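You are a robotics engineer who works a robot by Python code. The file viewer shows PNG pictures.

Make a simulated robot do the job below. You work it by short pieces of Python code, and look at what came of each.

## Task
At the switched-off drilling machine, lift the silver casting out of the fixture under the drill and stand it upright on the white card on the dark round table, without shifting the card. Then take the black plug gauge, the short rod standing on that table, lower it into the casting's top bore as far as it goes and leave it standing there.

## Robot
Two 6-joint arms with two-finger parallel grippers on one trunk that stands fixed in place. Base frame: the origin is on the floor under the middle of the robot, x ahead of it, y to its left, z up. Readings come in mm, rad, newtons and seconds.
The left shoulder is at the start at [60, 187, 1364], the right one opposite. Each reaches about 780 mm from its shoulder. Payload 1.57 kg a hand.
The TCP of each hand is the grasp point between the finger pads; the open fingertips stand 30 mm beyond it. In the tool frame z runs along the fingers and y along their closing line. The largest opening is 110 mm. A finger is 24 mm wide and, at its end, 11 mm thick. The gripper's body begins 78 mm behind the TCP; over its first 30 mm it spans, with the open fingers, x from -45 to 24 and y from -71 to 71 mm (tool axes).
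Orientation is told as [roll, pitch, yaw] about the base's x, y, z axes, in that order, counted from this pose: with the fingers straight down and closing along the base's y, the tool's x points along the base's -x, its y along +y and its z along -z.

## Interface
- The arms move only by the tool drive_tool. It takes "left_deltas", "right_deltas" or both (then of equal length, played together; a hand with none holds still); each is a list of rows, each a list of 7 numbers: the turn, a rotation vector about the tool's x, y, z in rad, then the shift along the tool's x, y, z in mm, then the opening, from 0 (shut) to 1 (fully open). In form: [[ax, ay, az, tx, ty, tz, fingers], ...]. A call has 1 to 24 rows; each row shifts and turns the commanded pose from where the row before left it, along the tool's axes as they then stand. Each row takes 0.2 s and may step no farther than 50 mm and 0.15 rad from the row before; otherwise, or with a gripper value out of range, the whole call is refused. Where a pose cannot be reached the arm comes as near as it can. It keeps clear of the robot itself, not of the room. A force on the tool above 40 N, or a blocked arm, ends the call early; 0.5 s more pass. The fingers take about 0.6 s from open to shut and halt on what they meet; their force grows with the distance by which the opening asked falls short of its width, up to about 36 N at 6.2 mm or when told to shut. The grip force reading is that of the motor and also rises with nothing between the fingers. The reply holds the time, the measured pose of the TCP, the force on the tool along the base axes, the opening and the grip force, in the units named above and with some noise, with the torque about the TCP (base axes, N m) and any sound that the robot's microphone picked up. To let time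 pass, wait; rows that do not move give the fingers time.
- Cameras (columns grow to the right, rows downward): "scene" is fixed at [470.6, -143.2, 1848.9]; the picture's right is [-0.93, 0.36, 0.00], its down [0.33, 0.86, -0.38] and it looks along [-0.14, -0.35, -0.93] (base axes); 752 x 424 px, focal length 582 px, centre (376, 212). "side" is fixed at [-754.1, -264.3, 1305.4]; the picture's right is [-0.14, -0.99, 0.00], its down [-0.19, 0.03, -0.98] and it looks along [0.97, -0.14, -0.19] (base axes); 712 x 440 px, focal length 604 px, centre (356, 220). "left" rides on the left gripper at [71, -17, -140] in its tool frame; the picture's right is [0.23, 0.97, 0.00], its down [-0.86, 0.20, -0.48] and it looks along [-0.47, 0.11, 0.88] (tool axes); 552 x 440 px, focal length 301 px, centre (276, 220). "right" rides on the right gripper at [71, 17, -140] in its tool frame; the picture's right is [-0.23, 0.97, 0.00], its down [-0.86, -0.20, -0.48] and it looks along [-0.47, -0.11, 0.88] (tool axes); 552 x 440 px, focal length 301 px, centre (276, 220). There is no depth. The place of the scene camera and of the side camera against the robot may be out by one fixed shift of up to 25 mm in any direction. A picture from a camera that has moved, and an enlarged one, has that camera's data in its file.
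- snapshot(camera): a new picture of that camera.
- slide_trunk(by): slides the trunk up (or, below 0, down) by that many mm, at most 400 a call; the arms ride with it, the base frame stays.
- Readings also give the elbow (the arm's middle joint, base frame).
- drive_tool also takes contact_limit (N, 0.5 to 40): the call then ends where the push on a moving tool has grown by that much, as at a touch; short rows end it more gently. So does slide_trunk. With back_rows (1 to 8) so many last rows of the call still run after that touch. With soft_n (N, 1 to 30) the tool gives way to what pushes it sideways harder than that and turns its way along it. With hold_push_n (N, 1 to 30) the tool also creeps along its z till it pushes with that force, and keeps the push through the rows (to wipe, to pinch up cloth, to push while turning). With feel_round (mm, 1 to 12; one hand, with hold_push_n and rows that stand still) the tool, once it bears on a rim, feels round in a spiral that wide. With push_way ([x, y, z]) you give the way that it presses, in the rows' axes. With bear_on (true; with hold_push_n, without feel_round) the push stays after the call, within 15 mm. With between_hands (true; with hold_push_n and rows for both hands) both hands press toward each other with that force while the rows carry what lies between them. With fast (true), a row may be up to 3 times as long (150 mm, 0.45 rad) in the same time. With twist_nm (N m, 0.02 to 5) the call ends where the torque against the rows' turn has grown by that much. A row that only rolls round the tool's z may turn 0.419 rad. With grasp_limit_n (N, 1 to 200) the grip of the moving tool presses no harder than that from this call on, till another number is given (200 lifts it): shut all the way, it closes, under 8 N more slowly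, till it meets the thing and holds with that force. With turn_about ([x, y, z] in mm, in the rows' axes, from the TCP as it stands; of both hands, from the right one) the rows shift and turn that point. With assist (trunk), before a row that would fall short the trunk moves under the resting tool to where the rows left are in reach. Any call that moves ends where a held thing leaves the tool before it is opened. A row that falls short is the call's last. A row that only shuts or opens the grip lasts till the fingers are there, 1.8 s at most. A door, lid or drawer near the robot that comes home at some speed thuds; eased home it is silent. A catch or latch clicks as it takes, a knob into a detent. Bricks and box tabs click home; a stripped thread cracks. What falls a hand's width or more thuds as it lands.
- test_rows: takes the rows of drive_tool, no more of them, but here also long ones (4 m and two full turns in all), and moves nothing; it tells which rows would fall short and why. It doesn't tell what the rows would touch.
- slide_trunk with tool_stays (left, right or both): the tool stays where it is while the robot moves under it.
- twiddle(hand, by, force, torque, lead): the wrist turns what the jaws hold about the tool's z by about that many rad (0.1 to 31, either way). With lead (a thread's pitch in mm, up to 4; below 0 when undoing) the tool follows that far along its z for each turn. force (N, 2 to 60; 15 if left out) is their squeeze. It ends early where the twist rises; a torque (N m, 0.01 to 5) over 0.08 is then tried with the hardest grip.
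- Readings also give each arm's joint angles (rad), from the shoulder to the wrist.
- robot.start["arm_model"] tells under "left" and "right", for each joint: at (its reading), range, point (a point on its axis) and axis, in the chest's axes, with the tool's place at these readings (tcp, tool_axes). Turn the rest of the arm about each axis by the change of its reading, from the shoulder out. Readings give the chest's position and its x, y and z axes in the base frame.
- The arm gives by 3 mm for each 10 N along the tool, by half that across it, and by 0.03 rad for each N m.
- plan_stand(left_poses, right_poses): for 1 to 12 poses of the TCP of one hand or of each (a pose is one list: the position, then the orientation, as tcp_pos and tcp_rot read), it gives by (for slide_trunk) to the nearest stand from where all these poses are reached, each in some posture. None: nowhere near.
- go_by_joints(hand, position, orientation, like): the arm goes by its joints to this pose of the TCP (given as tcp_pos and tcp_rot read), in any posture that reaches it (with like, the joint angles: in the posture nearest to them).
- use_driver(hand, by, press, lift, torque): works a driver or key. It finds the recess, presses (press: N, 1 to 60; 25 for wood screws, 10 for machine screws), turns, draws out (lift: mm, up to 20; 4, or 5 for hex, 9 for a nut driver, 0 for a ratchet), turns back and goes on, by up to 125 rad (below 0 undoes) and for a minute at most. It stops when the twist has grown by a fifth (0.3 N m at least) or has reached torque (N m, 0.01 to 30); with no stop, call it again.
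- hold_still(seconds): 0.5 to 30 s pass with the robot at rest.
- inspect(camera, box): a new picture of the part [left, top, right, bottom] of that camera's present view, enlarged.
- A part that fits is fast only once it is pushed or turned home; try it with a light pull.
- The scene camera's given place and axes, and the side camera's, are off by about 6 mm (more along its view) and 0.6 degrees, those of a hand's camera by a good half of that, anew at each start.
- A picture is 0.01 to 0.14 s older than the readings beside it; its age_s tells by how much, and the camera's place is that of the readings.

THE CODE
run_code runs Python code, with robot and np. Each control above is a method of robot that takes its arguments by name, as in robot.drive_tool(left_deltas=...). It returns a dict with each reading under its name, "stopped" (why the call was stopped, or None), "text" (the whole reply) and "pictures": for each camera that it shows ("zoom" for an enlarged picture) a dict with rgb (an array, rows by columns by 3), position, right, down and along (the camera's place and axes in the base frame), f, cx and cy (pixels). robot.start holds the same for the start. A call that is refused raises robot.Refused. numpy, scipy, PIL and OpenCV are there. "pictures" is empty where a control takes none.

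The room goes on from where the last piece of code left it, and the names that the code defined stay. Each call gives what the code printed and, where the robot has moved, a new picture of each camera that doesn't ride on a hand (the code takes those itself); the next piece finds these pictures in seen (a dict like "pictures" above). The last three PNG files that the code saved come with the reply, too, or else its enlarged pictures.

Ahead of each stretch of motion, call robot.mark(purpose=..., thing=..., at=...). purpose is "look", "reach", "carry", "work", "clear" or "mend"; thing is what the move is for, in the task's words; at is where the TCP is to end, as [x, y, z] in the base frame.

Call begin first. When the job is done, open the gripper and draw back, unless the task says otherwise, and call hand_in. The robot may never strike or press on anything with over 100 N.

Request:
begin()

```text
The code runs in /workdir/runs/start0.
time_s: 0.0
left_tcp_pos: [339.6, -53.1, 1219.8]
left_tcp_rot: [0.001, 0.0, 0.001]
left_force: [0.2, -0.4, -0.9]
left_ft_torque: [0.02, -0.01, -0.02]
left_finger_gap: 110.4
left_grip_force: 0.2
left_joint angles: [-0.707, 0.463, 0.0, 1.833, 0.0, 0.846, 0.707]
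left_elbow: [179.6, 83.7, 1602.1]
right_tcp_pos: [140.7, -433.6, 1239.4]
right_tcp_rot: [0.002, 0.0, 0.001]
right_force: [0.1, -0.7, 0.6]
right_ft_torque: [0.0, 0.0, -0.01]
right_finger_gap: 109.9
right_grip_force: 0.0
right_joint angles: [1.25, 0.103, 0.0, 2.295, 0.0, 0.742, -1.25]
right_elbow: [79.8, -247.3, 1645.5]
trunk travel left (down, up): [-892.0, 98.0]
chest position: [0.3, -2.5, 1364.1]
chest axes: [[1.0, 0.0, -0.0002], [0.0, 1.0, 0.0013], [0.0002, -0.0013, 1.0]]
at 0 s; pictures: scene, side
```

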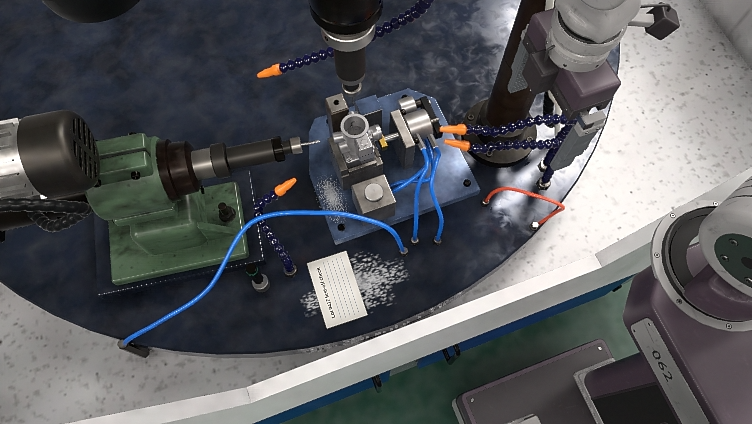

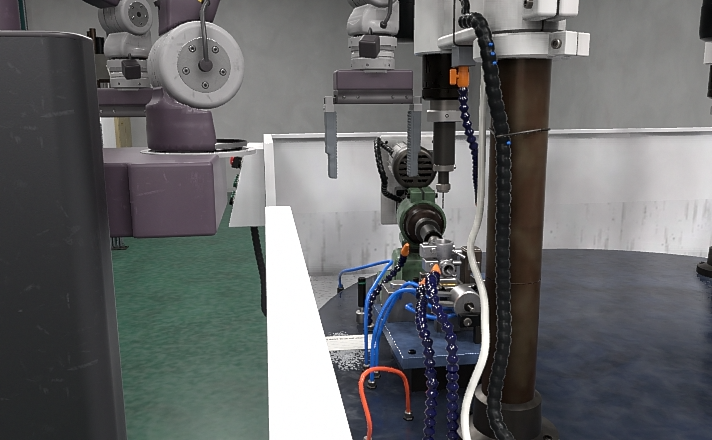

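```python
from PIL import Image
import json
print(robot.start.keys())
print(robot.start['text'])
print(robot.start['arm_model'])
def save(p,name,scale=1):
    im=Image.fromarray(p['rgb'].astype(np.uint8))
    if scale!=1: im=im.resize((int(im.width*scale),int(im.height*scale)),Image.LANCZOS)
    im.save(name)
z1=robot.inspect(camera='scene',box=[300,70,460,230])
print(z1['text'])
save(z1['pictures']['zoom'],'a.png')
z2=robot.inspect(camera='side',box=[380,190,510,340])
save(z2['pictures']['zoom'],'b.png')
z3=robot.inspect(camera='scene',box=[220,220,400,350])
save(z3['pictures']['zoom'],'c.png')
print({k:v for k,v in z1['pictures']['zoom'].items() if k!='rgb'}, z1['pictures']['zoom']['rgb'].shape)
```

```text
dict_keys(['stopped', 'text', 'time_s', 'left_tcp_pos', 'left_tcp_rot', 'left_force', 'left_ft_torque', 'left_finger_gap', 'left_grip_force', 'left_joint angles', 'left_elbow', 'right_tcp_pos', 'right_tcp_rot', 'right_force', 'right_ft_torque', 'right_finger_gap', 'right_grip_force', 'right_joint angles', 'right_elbow', 'trunk travel left (down, up)', 'chest position', 'chest axes', 'pictures', 'arm_model'])
time_s: 0.0
left_tcp_pos: [339.6, -53.1, 1219.8]
left_tcp_rot: [0.001, 0.0, 0.001]
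left_force: [0.2, -0.4, -0.9]
left_ft_torque: [0.02, -0.01, -0.02]
left_finger_gap: 110.4
left_grip_force: 0.2
left_joint angles: [-0.707, 0.463, 0.0, 1.833, 0.0, 0.846, 0.707]
left_elbow: [179.6, 83.7, 1602.1]
right_tcp_pos: [140.7, -433.6, 1239.4]
right_tcp_rot: [0.002, 0.0, 0.001]
right_force: [0.1, -0.7, 0.6]
right_ft_torque: [0.0, 0.0, -0.01]
right_finger_gap: 109.9
right_grip_force: 0.0
right_joint angles: [1.25, 0.103, 0.0, 2.295, 0.0, 0.742, -1.25]
right_elbow: [79.8, -247.3, 1645.5]
trunk travel left (down, up): [-892.0, 98.0]
chest position: [0.3, -2.5, 1364.1]
chest axes: [[1.0, 0.0, -0.0002], [0.0, 1.0, 0.0013], [0.0002, -0.0013, 1.0]]
{'left': {'at': [-0.70616, 0.46251, 0.0, 1.83294, 0.00035, 0.84579, 0.70599], 'range': [[-2.25147, 2.25147], [-0.31416, 2.70526], [0.0, 0.0], [0.03491, 2.56563], [-2.86234, 2.86234], [-0.95993, 2.00713], [-3.00197, 3.00197]], 'point': [[59.8, 189.0, -99.9], [59.8, 189.2, 0.1], [88.8, 164.5, 76.8], [179.4, 87.4, 241.0], [242.1, 33.9, 212.8], [339.5, -49.3, 99.6], [339.5, -49.4, 29.6]], 'axis': [[-0.0002, 0.0013, 1.0], [0.6489, 0.7609, -0.0009], [0.0, 0.0, 0.0], [0.6489, 0.7609, -0.0009], [-0.5698, 0.4868, 0.6621], [0.6488, 0.761, -0.0011], [-0.0003, 0.0017, 1.0]], 'slides': [False, False, False, False, False, False, False], 'tcp': [339.5, -49.7, -143.4], 'tool_axes': [[-1.0, 0.0, -0.0003], [0.0, 1.0, -0.0017], [0.0003, -0.0017, -1.0]]}, 'right': {'at': [1.24931, 0.1035, 0.0, 2.29528, -0.00035, 0.74246, -1.24913], 'range': [[-2.25147, 2.25147], [-0.31416, 2.70526], [0.0, 0.0], [0.03491, 2.56563], [-2.86234, 2.86234], [-0.95993, 2.00713], [-3.00197, 3.00197]], 'point': [[59.8, -185.7, -99.4], [59.8, -185.6, 0.6], [62.5, -193.8, 85.9], [79.5, -244.7, 281.4], [104.5, -319.7, 244.8], [141.0, -429.5, 119.1], [141.0, -429.7, 49.1]], 'axis':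 [[0.0002, -0.0013, -1.0], [0.9488, 0.3159, -0.0002], [0.0, 0.0, 0.0], [0.9488, 0.3159, -0.0002], [0.2138, -0.6427, -0.7356], [0.9487, 0.3161, -0.0004], [0.0001, -0.0018, -1.0]], 'slides': [False, False, False, False, False, False, False], 'tcp': [141.0, -430.0, -123.9], 'tool_axes': [[-1.0, 0.0, -0.0001], [0.0, 1.0, -0.0018], [0.0001, -0.0018, -1.0]]}}
2.65 times; it has an f, cx and cy of its own
{'position': array([ 470.6, -143.2, 1848.9]), 'right': array([-0.9328,  0.3603,  0.    ]), 'down': array([ 0.3333,  0.8628, -0.38  ]), 'along': array([-0.1369, -0.3545, -0.925 ]), 'f': 1543.5, 'cx': 365.4, 'cy': 376.3, 'age_s': 0.076} (424, 752, 3)
at 0 s; pictures: a.png, b.png, c.png
```

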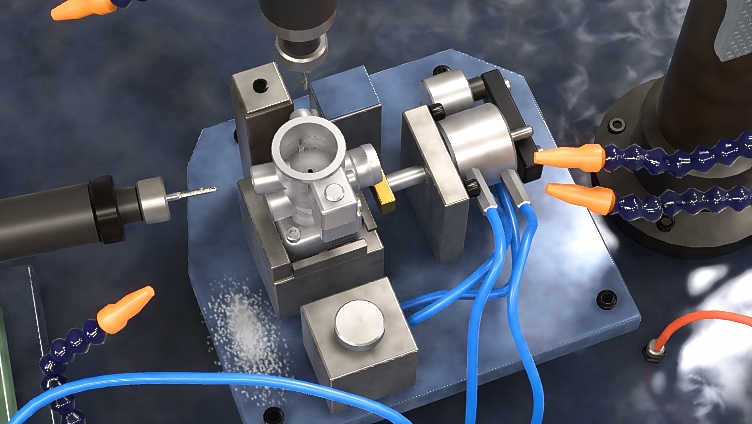

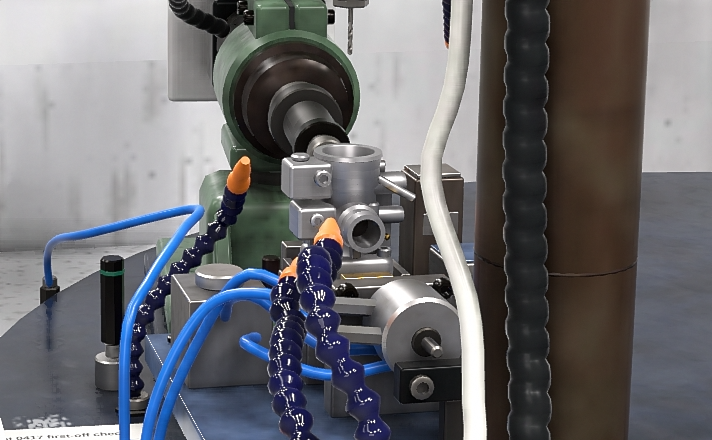

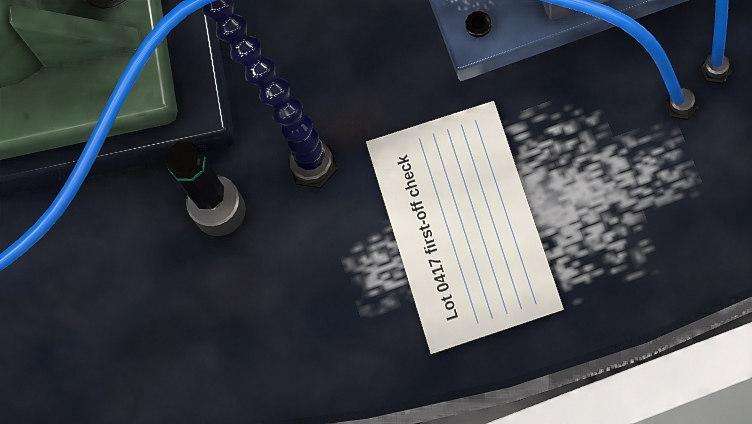

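```python
P={}
def zoom(cam,box,name):
    z=robot.inspect(camera=cam,box=box)['pictures']['zoom']; save(z,name+'.png'); P[name]=z; return z
def snap(cam,name,scale=1):
    z=robot.snapshot(camera=cam)['pictures'][cam]; save(z,name+'.png',scale); P[name]=z; return z
zoom('scene',[315,105,405,176],'sc_cast')
zoom('side',[400,222,490,296],'si_cast')
snap('right','r0',2)
```

```text
at 0 s; pictures: sc_cast.png, si_cast.png, r0.png
```

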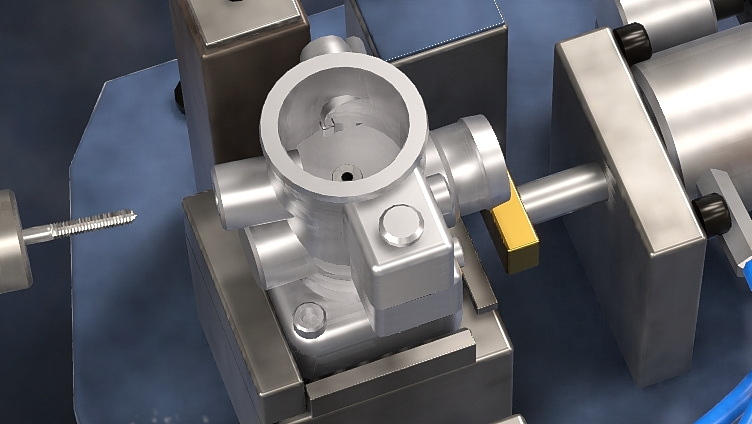

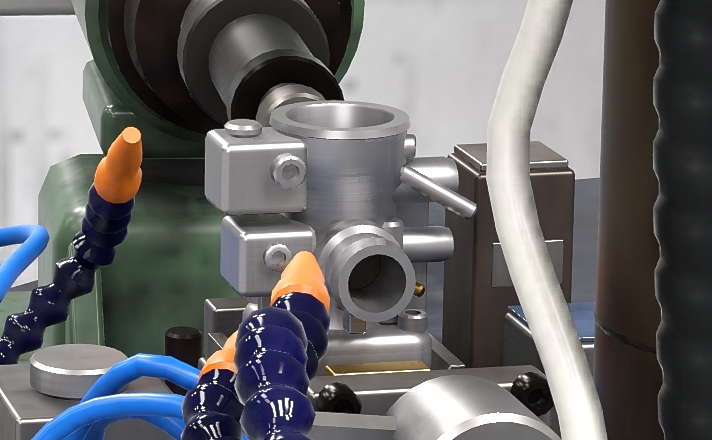

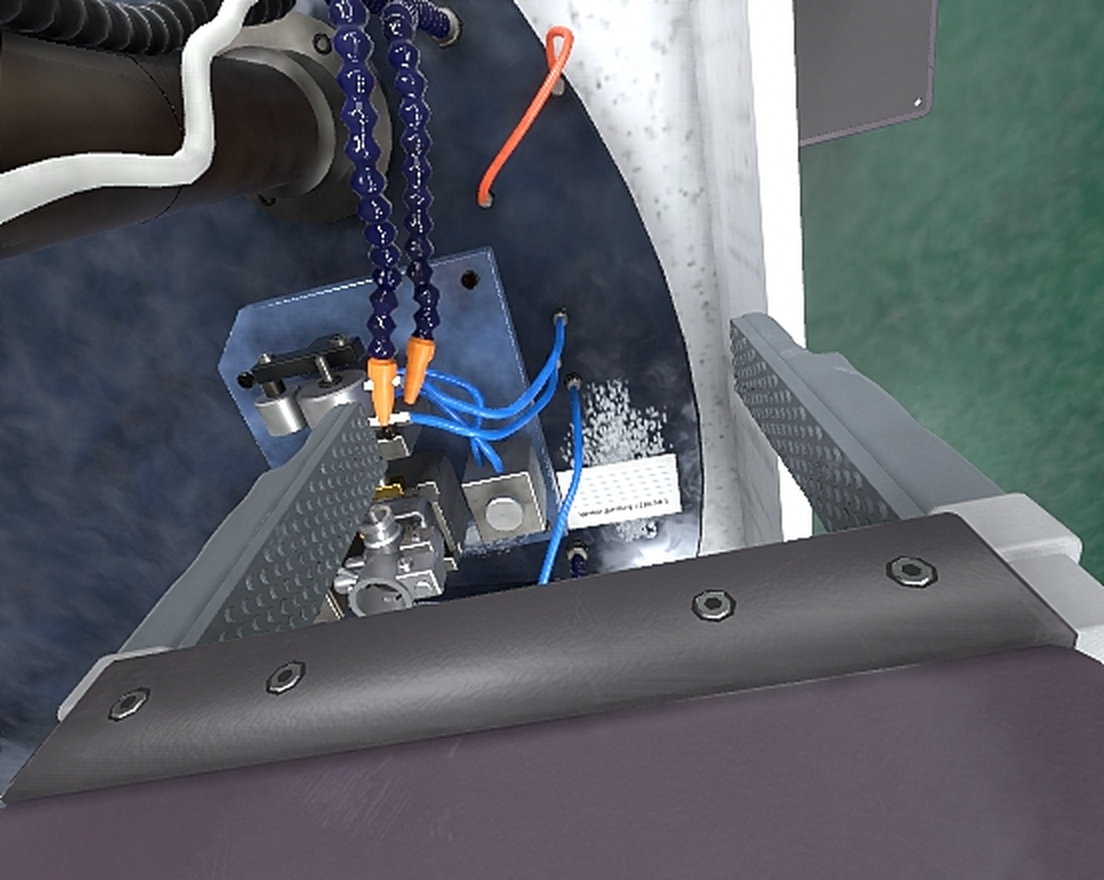

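```python
zoom('scene',[220,240,310,311],'sc_g')
zoom('side',[320,262,410,362],'si_g')
snap('left','l0',2)
```

```text
at 0 s; pictures: sc_g.png, si_g.png, l0.png
```

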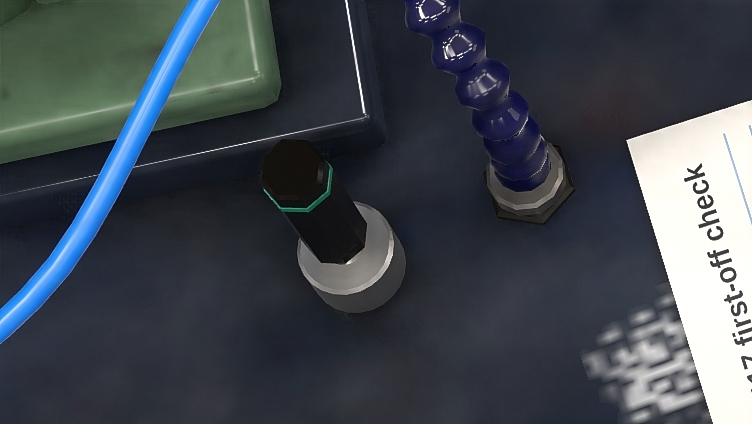

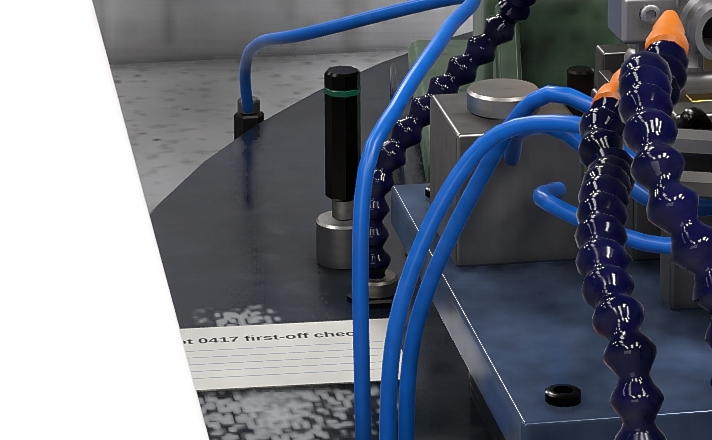

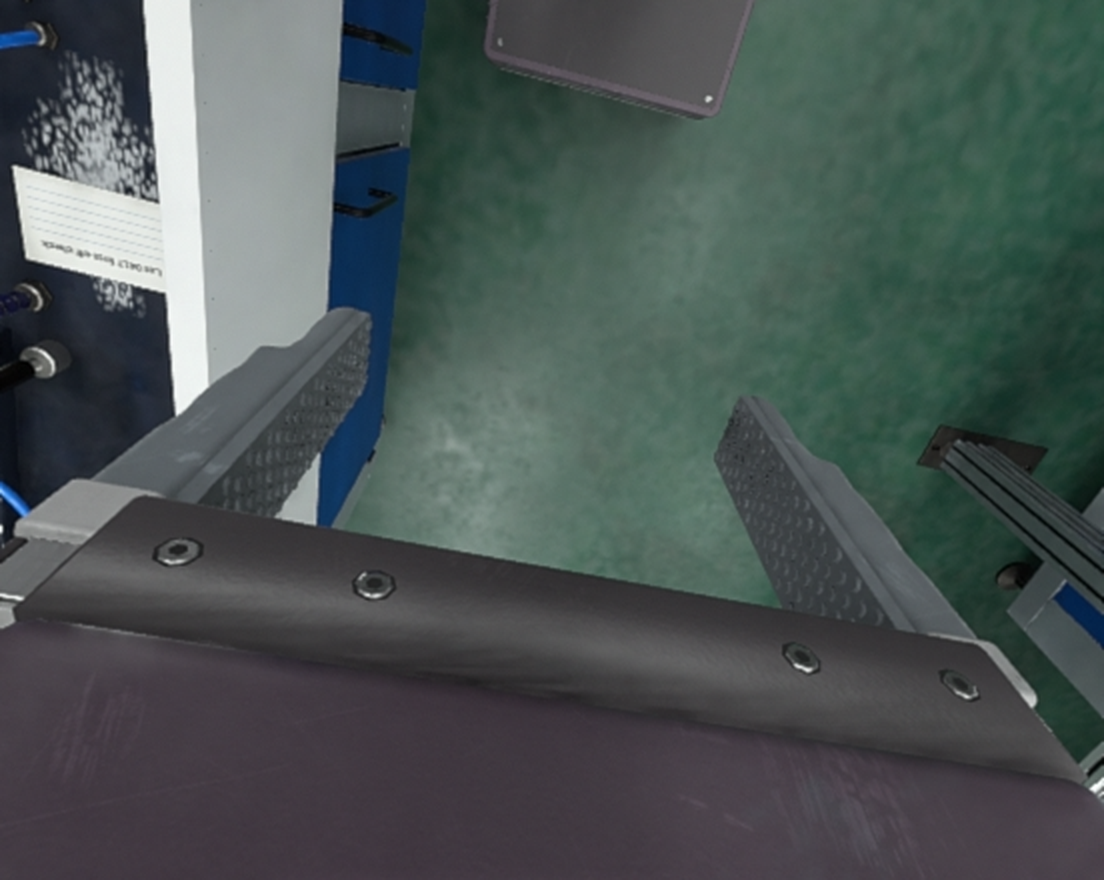

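```python
snap('scene','sc0',2); snap('side','si0',2)
zoom('right',[150,225,260,315],'r_cast')
zoom('right',[260,205,360,295],'r_card')
zoom('left',[0,70,160,200],'l_card')
for k in P: print(k,{a:(np.round(b,4).tolist()) for a,b in P[k].items() if a!='rgb'})
```

```text
sc_cast {'position': [470.6, -143.2, 1848.9], 'right': [-0.9328, 0.3603, 0.0], 'down': [0.3333, 0.8628, -0.38], 'along': [-0.1369, -0.3545, -0.925], 'f': 3478.4, 'cx': 471.5, 'cy': 639.0, 'age_s': 0.076}
si_cast {'position': [-754.1, -264.3, 1305.4], 'right': [-0.1442, -0.9895, 0.0], 'down': [-0.1897, 0.0276, -0.9815], 'along': [0.9712, -0.1415, -0.1917], 'f': 3594.0, 'cx': -173.2, 'cy': -11.9, 'age_s': 0.078}
r0 {'position': [71.1, -415.3, 1379.5], 'right': [0.2272, 0.9739, 0.0004], 'down': [0.8551, -0.1997, 0.4784], 'along': [0.466, -0.1083, -0.8781], 'f': 301.0, 'cx': 276.0, 'cy': 220.0, 'age_s': 0.031}
sc_g {'position': [470.6, -143.2, 1848.9], 'right': [-0.9328, 0.3603, 0.0], 'down': [0.3333, 0.8628, -0.38], 'along': [-0.1369, -0.3545, -0.925], 'f': 3478.4, 'cx': 1038.9, 'cy': -167.2, 'age_s': 0.076}
si_g {'position': [-754.1, -264.3, 1305.4], 'right': [-0.1442, -0.9895, 0.0], 'down': [-0.1897, 0.0276, -0.9815], 'along': [0.9712, -0.1415, -0.1917], 'f': 2659.6, 'cx': 316.4, 'cy': -184.8, 'age_s': 0.078}
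l0 {'position': [269.4, -69.9, 1360.1], 'right': [-0.2271, 0.9738, 0.0005], 'down': [0.8555, 0.1993, 0.4778], 'along': [0.4653, 0.1089, -0.8785], 'f': 301.0, 'cx': 276.0, 'cy': 220.0, 'age_s': 0.03}
sc0 {'position': [470.6, -143.2, 1848.9], 'right': [-0.9328, 0.3603, 0.0], 'down': [0.3333, 0.8628, -0.38], 'along': [-0.1369, -0.3545, -0.925], 'f': 582.5, 'cx': 376.0, 'cy': 212.0, 'age_s': 0.076}
si0 {'position': [-754.1, -264.3, 1305.4], 'right': [-0.1442, -0.9895, 0.0], 'down': [-0.1897, 0.0276, -0.9815], 'along': [0.9712, -0.1415, -0.1917], 'f': 604.4, 'cx': 356.0, 'cy': 220.0, 'age_s': 0.078}
r_cast {'position': [71.1, -415.3, 1379.5], 'right': [0.2272, 0.9739, 0.0004], 'down': [0.8551, -0.1997, 0.4784], 'along': [0.466, -0.1083, -0.8781], 'f': 1471.5, 'cx': 623.1, 'cy': -24.4, 'age_s': 0.031}
r_card {'position': [71.1, -415.3, 1379.5], 'right': [0.2272, 0.9739, 0.0004], 'down': [0.8551, -0.1997, 0.4784], 'along': [0.466, -0.1083, -0.8781], 'f': 1471.5, 'cx': 109.8, 'cy': 73.3, 'age_s': 0.031}
l_card {'position': [269.4, -69.9, 1360.1], 'right': [-0.2271, 0.9738, 0.0005], 'down': [0.8555, 0.1993, 0.4778], 'along': [0.4653, 0.1089, -0.8785], 'f': 1018.8, 'cx': 934.2, 'cy': 507.7, 'age_s': 0.03}
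at 0 s; pictures: r_cast.png, r_card.png, l_card.png
```

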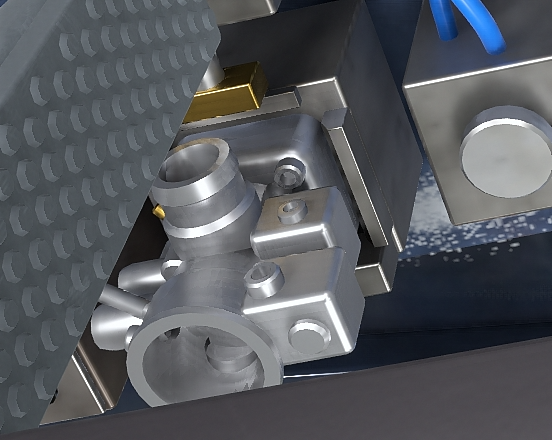

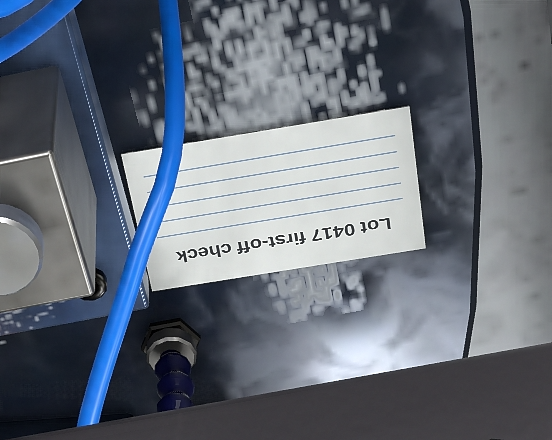

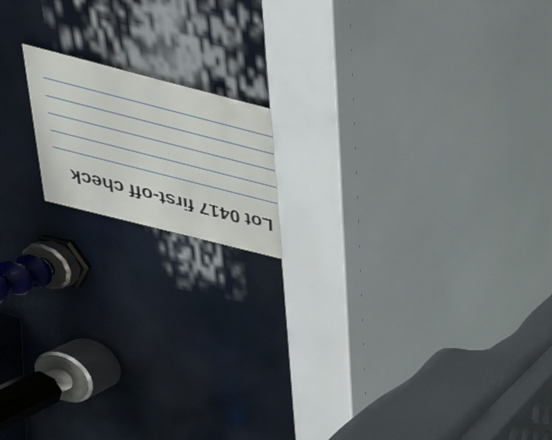

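View /workdir/runs/start0/sc0.png

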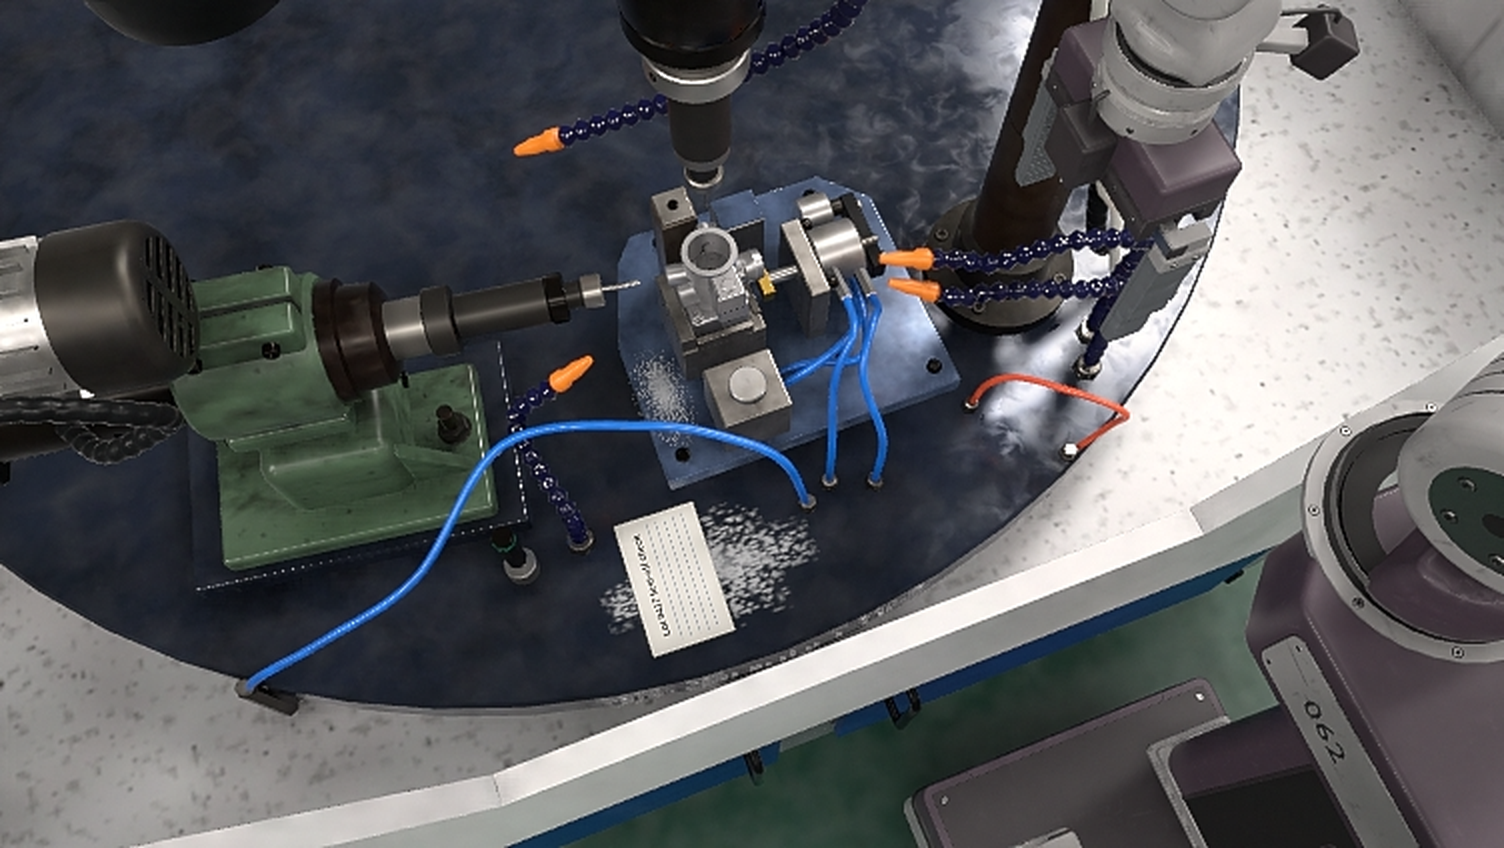

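View /workdir/runs/start0/si0.png

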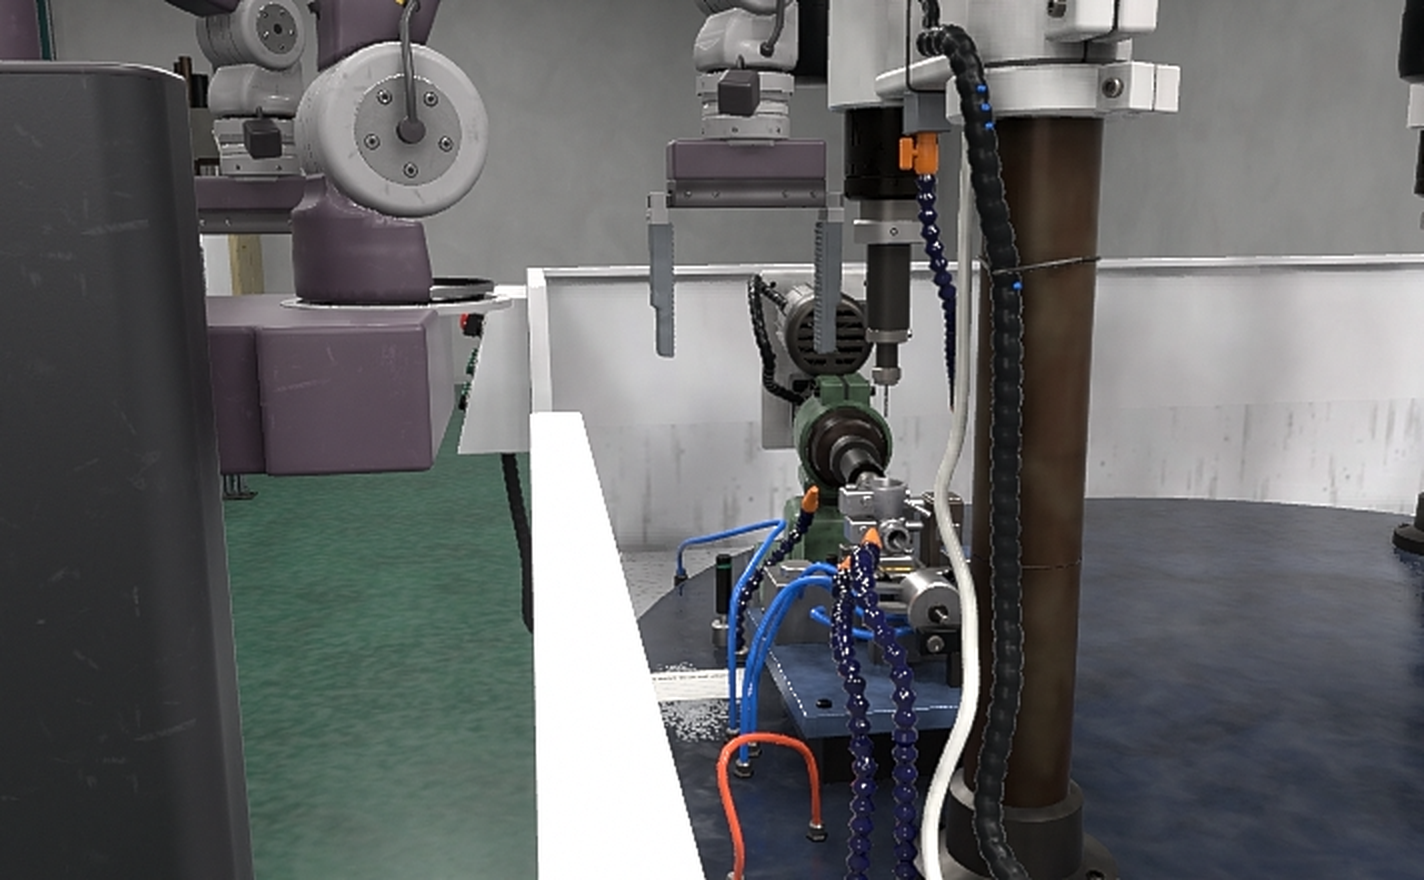

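```python
from scipy.spatial.transform import Rotation as Rot
from scipy.optimize import least_squares
P['a']=z1['pictures']['zoom'];P['b']=z2['pictures']['zoom'];P['c']=z3['pictures']['zoom']
def ray(p,u,v):
    p=P[p] if isinstance(p,str) else p
    d=np.array(p['along'])+np.array(p['right'])*(u-p['cx'])/p['f']+np.array(p['down'])*(v-p['cy'])/p['f']
    return np.array(p['position'],float),d/np.linalg.norm(d)
def proj(p,X):
    p=P[p] if isinstance(p,str) else p
    d=np.array(X,float)-p['position']; z=d@p['along']
    return np.stack([p['cx']+p['f']*(d@p['right'])/z,p['cy']+p['f']*(d@p['down'])/z],-1)
def tri(obs):
    A=np.zeros((3,3));b=np.zeros(3);R=[ray(*o) for o in obs]
    for o,d in R:
        M=np.eye(3)-np.outer(d,d);A+=M;b+=M@o
    X=np.linalg.solve(A,b)
    return X,[round(float(np.linalg.norm(np.cross(X-o,d))),1) for o,d in R]
def onz(p,u,v,z):
    o,d=ray(p,u,v);return o+d*(z-o[2])/d[2]
OBS={
'c1':[('c',366,141),('r_card',152,291),('l_card',45,201)],
'c2':[('c',494,101),('r_card',122,154),('l_card',22,43)],
'c3':[('c',564,309),('r_card',409,106)],
'c4':[('c',431,354),('r_card',425,248)],
'bore':[('sc_cast',343,125),('si_cast',340,118),('r_cast',204,372)],
'boss':[('sc_cast',400,223),('si_cast',242,123),('r_cast',308,338)],
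'knob':[('a',359,323),('si_cast',80,358),('r_cast',506,158)],
'gtop':[('sc_g',295,168),('si_g',342,70)],
'gshoulder':[('sc_g',346,248),('si_g',342,220),('l_card',62,377)],
'port':[('si_cast',376,283),('r_cast',192,162)],
'p2':[('si_cast',291,171),('r_cast',262,274)],
'p3':[('si_cast',280,257),('r_cast',292,208)],
}
np.set_printoptions(precision=2,suppress=True,linewidth=150)
for k,o in OBS.items():
    print(k,*tri(o))
    if len(o)==3:
        for i in range(3): print('    wo',o[i][0],*tri(o[:i]+o[i+1:]))
zoom('side',[310,60,450,200],'si_hand')
zoom('scene',[490,60,650,190],'sc_hand')
zoom('side',[400,140,490,260],'si_drill')
```

```text
c1 [ 477.03 -486.46  830.74] [3.7, 3.6, 3.1]
    wo c [ 483.   -490.73  823.43] [0.6, 0.6]
    wo r_card [ 475.36 -480.7   837.77] [2.1, 2.1]
    wo l_card [ 474.58 -486.67  833.76] [3.1, 3.1]
c2 [ 401.76 -483.5   830.41] [3.7, 3.5, 2.4]
    wo c [ 405.93 -487.46  824.35] [0.6, 0.6]
    wo r_card [ 400.78 -477.44  838.11] [1.6, 1.6]
    wo l_card [ 399.99 -483.52  832.83] [3.3, 3.3]
c3 [ 405.39 -358.79  831.21] [2.9, 2.9]
c4 [ 480.34 -361.62  832.05] [2.9, 2.9]
bore [ 336.22 -596.64 1051.71] [4.8, 11.1, 11.1]
    wo sc_cast [ 354.87 -603.77 1041.39] [8.7, 8.7]
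    wo si_cast [ 333.52 -594.22 1066.17] [4.2, 4.2]
    wo r_cast [ 331.85 -593.78 1046.79] [5.9, 5.9]
boss [ 332.29 -563.64 1051.22] [4.6, 10.7, 10.3]
    wo sc_cast [ 349.87 -569.25 1041.23] [8.2, 8.2]
    wo si_cast [ 329.84 -562.67 1064.16] [4.0, 4.0]
    wo r_cast [ 328.13 -560.62 1047.  ] [5.9, 5.9]
knob [ 337.01 -512.51  972.82] [5.3, 9.4, 9.8]
    wo a [ 354.61 -516.28  961.21] [6.5, 6.5]
    wo si_cast [ 334.56 -512.    987.47] [4.1, 4.1]
    wo r_cast [ 331.97 -509.52  969.69] [5.2, 5.2]
gtop [ 562.95 -475.78  912.04] [6.5, 6.5]
gshoulder [ 567.   -478.09  834.91] [4.7, 11.2, 10.4]
    wo sc_g [ 573.38 -478.81  831.44] [10.2, 10.2]
    wo si_g [ 562.26 -472.12  857.84] [1.6, 1.6]
    wo l_card [ 563.81 -476.05  829.58] [6.4, 6.4]
port [ 307.59 -602.14  998.18] [7.8, 7.8]
p2 [ 332.35 -580.66 1029.17] [7.8, 7.8]
p3 [ 330.3  -576.74 1000.95] [7.3, 7.3]
at 0 s; pictures: si_hand.png, sc_hand.png, si_drill.png
```

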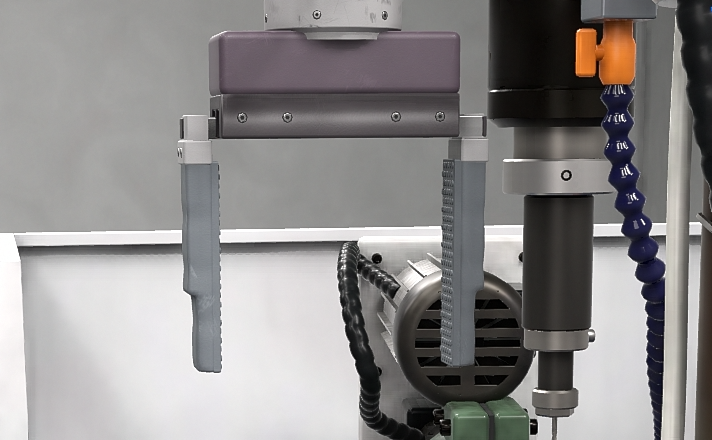

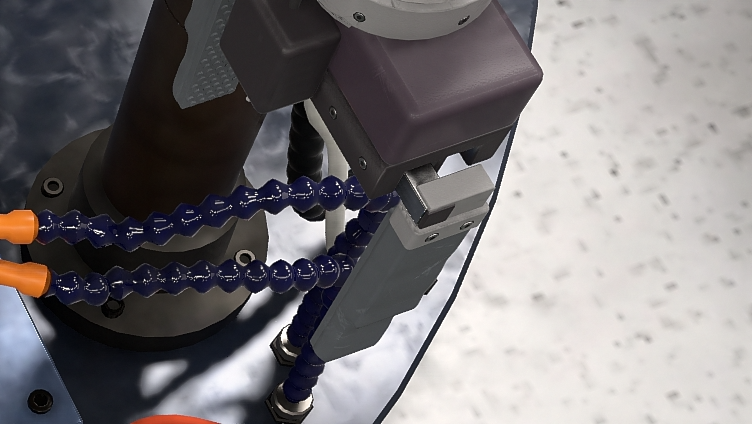

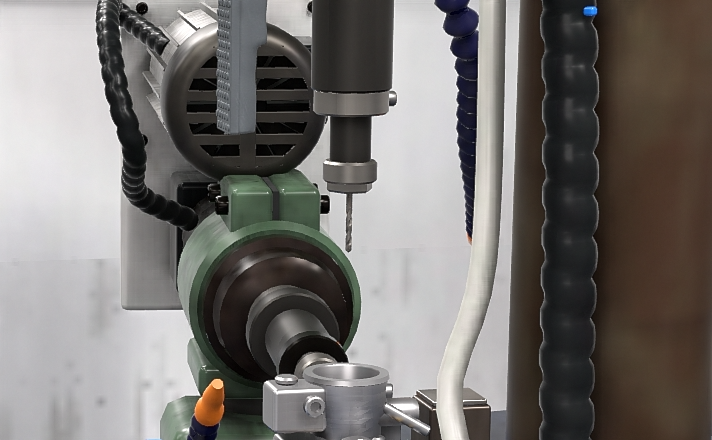

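```python
T0=np.array([140.9,-433.4,1239.6])
for n,X in [('si_hand',T0+[0,60.5,-30]),('si_hand',T0+[0,-60.5,-30]),('sc_hand',T0+[0,66,-30]),('sc_hand',T0+[0,-55,-30])]:
    print(n,proj(n,X))
zoom('right',[345,140,435,212],'r_f1')
zoom('right',[125,180,215,252],'r_f2')
for n,s in [('r_f1',1),('r_f2',-1)]:
    for dx in (-12,12):
        for dy in (55,66):
            print(n,dx,dy,proj(n,T0+[dx,s*dy,-30]))
zoom('scene',[310,20,400,130],'sc_drill')
```

```text
si_hand [235.16 337.22]
si_hand [483.21 333.41]
sc_hand [344.98 335.55]
sc_hand [201.84  83.26]
r_f1 -12 55 [102.94  69.74]
r_f1 -12 66 [221.87  43.18]
r_f1 12 55 [125.71 301.24]
r_f1 12 66 [237.48 277.83]
r_f2 -12 55 [342.84  71.92]
r_f2 -12 66 [240.19  94.84]
r_f2 12 55 [427.5  275.16]
r_f2 12 66 [330.18 295.55]
at 0 s; pictures: r_f1.png, r_f2.png, sc_drill.png
```

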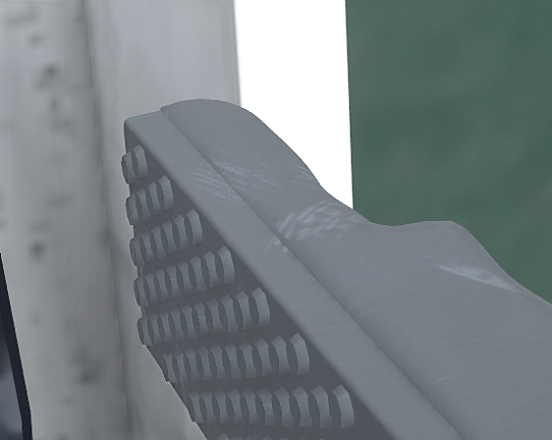

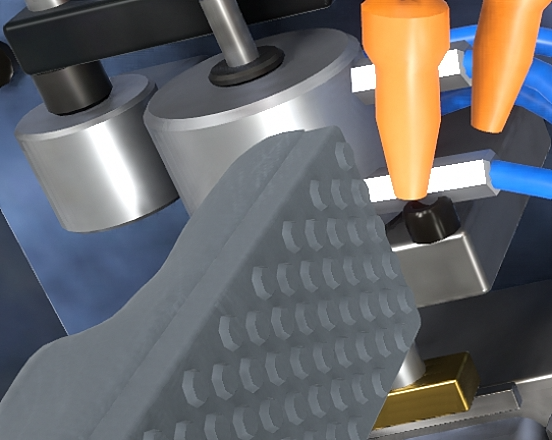

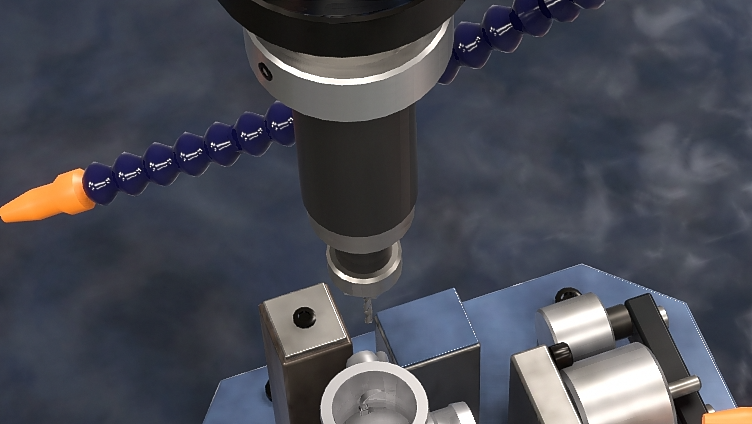

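```python
CAM={}
def camof(n):
    if n in CAM: return CAM[n]
    p=np.array(P[n]['position'])
    if np.linalg.norm(p-[470.6,-143.2,1848.9])<1: return 'scene'
    if np.linalg.norm(p-[-754.1,-264.3,1305.4])<1: return 'side'
    return 'left' if n.startswith('l') else 'right'
CN=['scene','side','right','left']
ERR={c:np.zeros(6) for c in CN}; SH=np.zeros(3)
def cam(n,err=None,sh=None):
    err=ERR if err is None else err; sh=SH if sh is None else sh
    p=P[n];c=camof(n);e=err[c]
    R=np.stack([p['right'],p['down'],p['along']],1).astype(float)
    u,s,vt=np.linalg.svd(R);R=u@vt
    pos=np.array(p['position'],float)+R@e[:3]+(sh if c in('scene','side') else 0)
    R2=R@Rot.from_rotvec(e[3:]).as_matrix()
    return dict(position=pos,right=R2[:,0],down=R2[:,1],along=R2[:,2],f=p['f'],cx=p['cx'],cy=p['cy'])
KN=[('si_hand',208,372,T0+[0,60.5,-30]),('si_hand',458,365,T0+[0,-60.5,-30]),('sc_hand',351,351,T0+[0,65,-29]),('sc_hand',210,99,T0+[0,-56,-30]),
('r_f1',132,229,T0+[0,55.8,-30]),('r_f2',378,224,T0+[0,-55.8,-30])]
def ba(verbose=True):
    global ERR,SH,PT
    names=list(OBS)
    x0=np.concatenate([np.zeros(27)]+[tri(OBS[k])[0] for k in names])
    def unpack(x): return {c:x[6*i:6*i+6]*[1,1,1,1e-3,1e-3,1e-3] for i,c in enumerate(CN)},x[24:27],x[27:].reshape(-1,3)
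    def res(x):
        err,sh,X=unpack(x);r=[]
        C={}
        def g(n):
            if n not in C: C[n]=cam(n,err,sh)
            return C[n]
        for k,Xk in zip(names,X):
            for n,u,v in OBS[k]:
                c=g(n); d=(Xk-c['position'])@c['along']
                r+=list((proj(c,Xk)-[u,v])*d/c['f']/np.hypot(0.5,1.5*d/c['f']))
        for n,u,v,Xk in KN:
            c=g(n); d=(Xk-c['position'])@c['along']
            r+=list((proj(c,Xk)-[u,v])*d/c['f']/1.0)
        for c in CN:
            s=np.array([4,4,7,.007,.007,.007]) if c in('scene','side') else np.array([2.2,2.2,3.5,.004,.004,.004])
            r+=list(err[c]/s)
        r+=list(sh/12)
        return np.array(r)
    s=least_squares(res,x0)
    ERR,SH,X=unpack(s.x);PT=dict(zip(names,X))
    sd=np.sqrt(np.diag(np.linalg.inv(s.jac.T@s.jac)))
    if verbose:
        print('cost',s.cost,'n',len(s.fun)-len(s.x),'SH',SH)
        for c in CN: print(c,ERR[c][:3],np.degrees(ERR[c][3:]))
        for i,k in enumerate(names): print(k,PT[k],sd[27+3*i:30+3*i],tri([(cam(n),u,v) for n,u,v in OBS[k]])[1])
OBS['drilltip']=[('sc_drill',369,322),('si_drill',349,251)]
OBS['bore']=OBS['bore'][:2]
ba()
def T(*obs): return tri([(cam(n),u,v) for n,u,v in obs])
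def Z(n,u,v,z): return onz(cam(n),u,v,z)
```

```text
cost 6.761256214701257 n 35 SH [ 2.38 -7.65 11.56]
scene [0.39 0.75 0.49] [-0.3  -0.01 -0.15]
side [ 1.51 -1.81  0.86] [0.13 0.2  0.46]
right [-0.17 -3.71 -0.04] [-0.02 -0.09 -0.03]
left [-0.25 -1.19 -0.84] [ 0.15 -0.05  0.08]
c1 [ 478.5  -491.06  824.26] [2.72 1.87 3.93] [0.4, 0.1, 0.4]
c2 [ 402.02 -487.86  824.83] [2.31 1.76 3.89] [0.1, 0.1, 0.2]
c3 [ 406.96 -361.34  824.07] [2.37 1.52 4.12] [0.1, 0.1]
c4 [ 483.24 -364.16  824.18] [2.8  1.61 4.14] [0.0, 0.0]
bore [ 335.37 -601.78 1058.38] [1.51 1.5  1.77] [0.1, 0.1]
boss [ 331.58 -568.7  1058.89] [1.42 1.3  1.66] [0.1, 0.3, 0.3]
knob [ 335.58 -516.99  982.54] [1.63 1.27 2.07] [0.5, 0.4, 0.4]
gtop [ 566.46 -482.79  926.16] [2.97 1.81 3.29] [0.1, 0.1]
gshoulder [ 567.47 -482.59  844.13] [3.18 1.93 3.79] [0.1, 0.2, 0.3]
port [ 293.18 -601.46 1015.18] [1.78 1.54 2.01] [0.2, 0.2]
p2 [ 315.44 -579.96 1046.61] [1.9  1.45 1.89] [0.1, 0.1]
p3 [ 313.65 -576.16 1019.24] [1.87 1.45 2.  ] [0.3, 0.3]
drilltip [ 335.11 -601.8  1122.91] [1.48 1.5  1.61] [0.0, 0.0]
at 0 s; pictures: none, as the robot has not moved
```

```python
def plane(n,p,q):
    o,d1=ray(cam(n),*p);o,d2=ray(cam(n),*q);nn=np.cross(d1,d2);nn/=np.linalg.norm(nn);return nn,nn@o
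def line_at_x(pl,x):
    A=np.array([p[0][1:] for p in pl]);b=np.array([p[1]-p[0][0]*x for p in pl]);s=np.linalg.lstsq(A,b,rcond=None)[0];return np.r_[x,s],A@s-b
inner=[plane('sc0',(250,387),(596,256)),plane('si0',(291,206),(350,440)),plane('r0',(372,0),(374,150)),plane('l0',(72,0),(87,205))]
outer=[plane('sc0',(251,403),(601,269)),plane('si0',(265,206),(269,440)),plane('r0',(396.5,0),(402,170)),plane('l0',(96,0),(104,190))]
for x in (150,300,500): print(line_at_x(inner,x),line_at_x(outer,x))
zoom('scene',[110,170,450,362],'sc_hose')
zoom('side',[325,230,445,400],'si_hose')
zoom('right',[200,130,360,300],'r_hose')
```

```text
(array([ 150.  , -312.18,  964.37]), array([-20.75,  40.73,   6.83,  14.64])) (array([ 150.  , -269.48,  963.2 ]), array([-0.24, -2.51, -1.74, -1.23]))
(array([ 300.  , -316.75,  952.64]), array([-22.39,  39.25,   5.4 ,  12.7 ])) (array([ 300.  , -269.85,  963.26]), array([ 0.35, -2.88, -1.71, -1.02]))
(array([ 500.  , -322.84,  937.  ]), array([-24.57,  37.26,   3.48,  10.11])) (array([ 500.  , -270.36,  963.34]), array([ 1.15, -3.38, -1.68, -0.74]))
at 0 s; pictures: sc_hose.png, si_hose.png, r_hose.png
```

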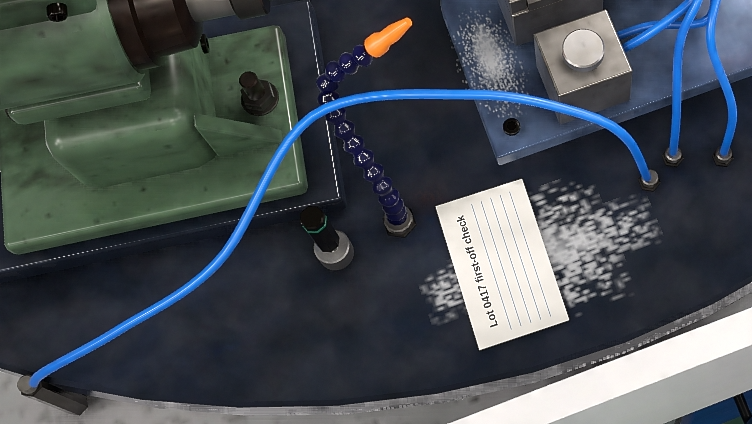

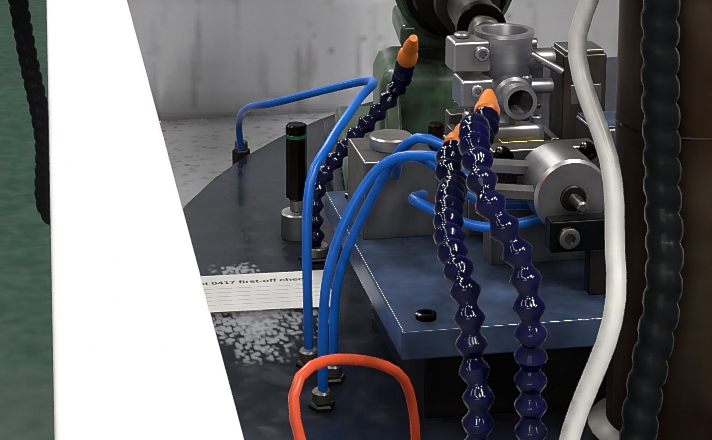

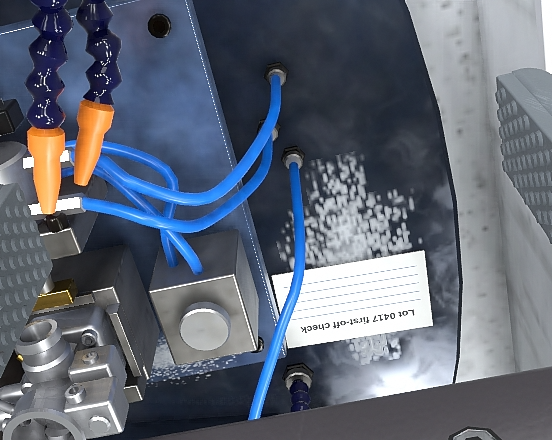

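```python
outer[0]=inner[0]; inner=inner[1:]
for x in (150,300,500): print(line_at_x(inner,x),line_at_x(outer,x))
def curve(n1,p1,n2,p2):
    p2=np.array(p2,float);q=np.concatenate([np.linspace(a,b,30) for a,b in zip(p2[:-1],p2[1:])]);out=[]
    c1,c2=cam(n1),cam(n2)
    for p in p1:
        r=[tri([(c1,*p),(c2,*x)]) for x in q];b=min(r,key=lambda t:t[1][0]);out.append(b[0]);print(p,b)
    return np.array(out)
hose=curve('sc_hose',[(648,178),(635,148),(610,126),(560,108),(500,97),(440,94),(380,96),(330,106),(298,130),(270,175),(240,235),(200,280),(120,325),(35,382)],
 'si_hose',[(308,350),(307,260),(308,190),(315,168),(335,140),(352,112),(370,92),(373,83),(362,81),(320,91),(280,101),(248,107),(241,118),(240,145)])
print('nozzle',T(('sc_hose',409,21),('si_hose',414,38)))
print('nozzle base',T(('sc_hose',372,47),('si_hose',406,64)))
print('noz1',T(('sc0',440,129),('r_hose',49,212),('si_cast',303,254)))
print('noz2',T(('sc0',445,143),('r_hose',80,183)))
h2=curve('r_hose',[(85,203),(130,215),(175,226),(225,215),(260,180),(268,140)],'a',[(488,210),(497,235),(490,280),(476,330),(470,420)])
h3=curve('r_hose',[(105,163),(150,190),(200,198),(240,175),(268,125)],'a',[(523,205),(528,235),(517,290),(522,330),(540,380),(536,420)])
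zoom('scene',[300,125,360,170],'sc_tap')
zoom('side',[410,220,470,270],'si_tap')
```

```text
(array([ 150.  , -319.8 ,  965.39]), array([33.06, 13.89, 21.78])) (array([ 150.  , -274.95,  969.7 ]), array([15.16, -7.86,  1.31,  6.58]))
(array([ 300.  , -324.98,  953.75]), array([30.97, 13.02, 20.4 ])) (array([ 300.  , -275.34,  969.82]), array([15.79, -8.24,  1.32,  6.83]))
(array([ 500.  , -331.87,  938.21]), array([28.18, 11.84, 18.57])) (array([ 500.  , -275.85,  969.97]), array([16.62, -8.75,  1.34,  7.16]))
(648, 178) (array([ 328.84, -403.99,  984.64]), [0.0, 0.0])
(635, 148) (array([ 317.41, -451.05,  913.51]), [0.0, 0.0])
(610, 126) (array([ 335.84, -459.52,  958.82]), [0.0, 0.0])
(560, 108) (array([ 367.29, -481.38,  972.14]), [0.0, 0.0])
(500, 97) (array([ 406.56, -501.8 ,  981.26]), [0.1, 0.1])
(440, 94) (array([ 446.99, -520.23,  980.96]), [0.1, 0.1])
(380, 96) (array([ 488.77, -535.04,  979.58]), [0.0, 0.0])
(330, 106) (array([ 525.98, -543.85,  971.43]), [0.3, 0.3])
(298, 130) (array([ 555.26, -543.19,  951.09]), [0.0, 0.0])
(270, 175) (array([ 588.96, -530.26,  915.82]), [0.2, 0.2])
(240, 235) (array([ 620.15, -485.55,  934.6 ]), [0.0, 0.0])
(200, 280) (array([ 685.41, -512.41,  788.84]), [0.1, 0.1])
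(120, 325) (array([ 781.21, -527.81,  699.96]), [0.0, 0.0])
(35, 382) (array([ 817.7 , -463.12,  836.46]), [0.1, 0.1])
nozzle (array([ 451.21, -561.54, 1027.68]), [0.2, 0.2])
nozzle base (array([ 482.4 , -563.79,  998.84]), [1.7, 1.7])
noz1 (array([ 208.26, -553.17, 1049.29]), [0.3, 0.3, 0.2])
noz2 (array([ 204.5 , -538.96, 1028.59]), [2.2, 2.2])
(85, 203) (array([ 232.56, -556.71,  989.86]), [0.0, 0.0])
(130, 215) (array([ 239.03, -530.51, 1003.92]), [0.2, 0.2])
(175, 226) (array([ 251.83, -509.04, 1002.16]), [0.1, 0.1])
(225, 215) (array([ 268.94, -486.68,  966.17]), [0.3, 0.3])
(260, 180) (array([ 275.31, -467.79,  913.27]), [0.4, 0.4])
(268, 140) (array([ 270.56, -465.18,  863.99]), [5.2, 5.2])
(105, 163) (array([ 213.32, -539.07,  986.61]), [0.0, 0.0])
(150, 190) (array([ 226.8 , -515.21, 1004.71]), [0.1, 0.1])
(200, 198) (array([ 240.52, -492.15,  997.83]), [0.1, 0.1])
(240, 175) (array([ 241.89, -470.84,  975.44]), [0.2, 0.2])
(268, 125) (array([ 235.17, -452.73,  924.05]), [0.1, 0.1])
at 0 s; pictures: sc_tap.png, si_tap.png
```

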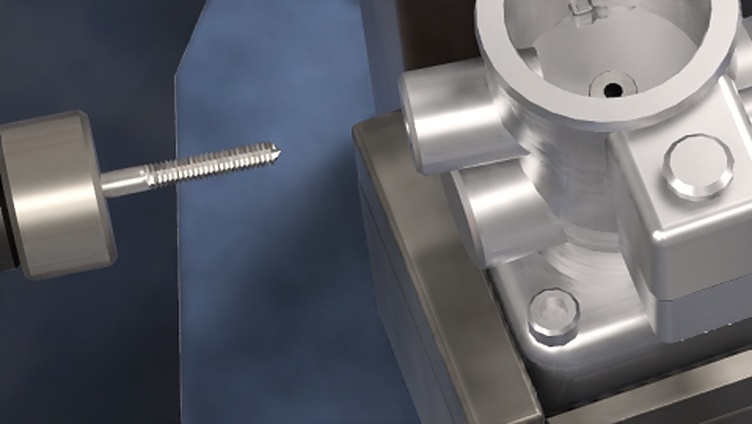

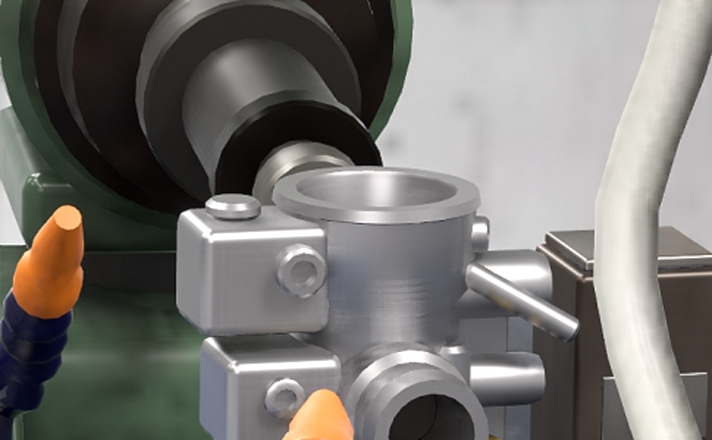

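```python
zoom('scene',[200,230,620,424],'sc_wall')
zoom('side',[220,120,400,300],'si_wall')
zoom('right',[300,0,460,280],'r_wall')
def yz(pl,x,zs=(900,950,1000,1050,1100)):
    n,d=pl;return [round((d-n[0]*x-n[2]*z)/n[1]) for z in zs]
for nm,pl in [('sc mid',plane('sc0',(250,387),(596,256))),('sc low',plane('sc0',(251,403),(601,269))),('side in',inner[0]),('side out',outer[1]),('r in',inner[1]),('r out',outer[2]),('l in',inner[2]),('l out',outer[3]),('l low',plane('l0',(171,0),(165,155)))]:
    print(nm,yz(pl,300))
```

```text
sc mid [-302, -294, -286, -279, -271]
sc low [-279, -272, -265, -258, -252]
side in [-368, -357, -347, -336, -325]
side out [-266, -267, -268, -269, -270]
r in [-297, -310, -324, -338, -352]
r out [-250, -267, -284, -302, -319]
l in [-332, -304, -275, -247, -218]
l out [-303, -278, -252, -227, -202]
l low [-211, -195, -180, -165, -150]
at 0 s; pictures: sc_wall.png, si_wall.png, r_wall.png
```

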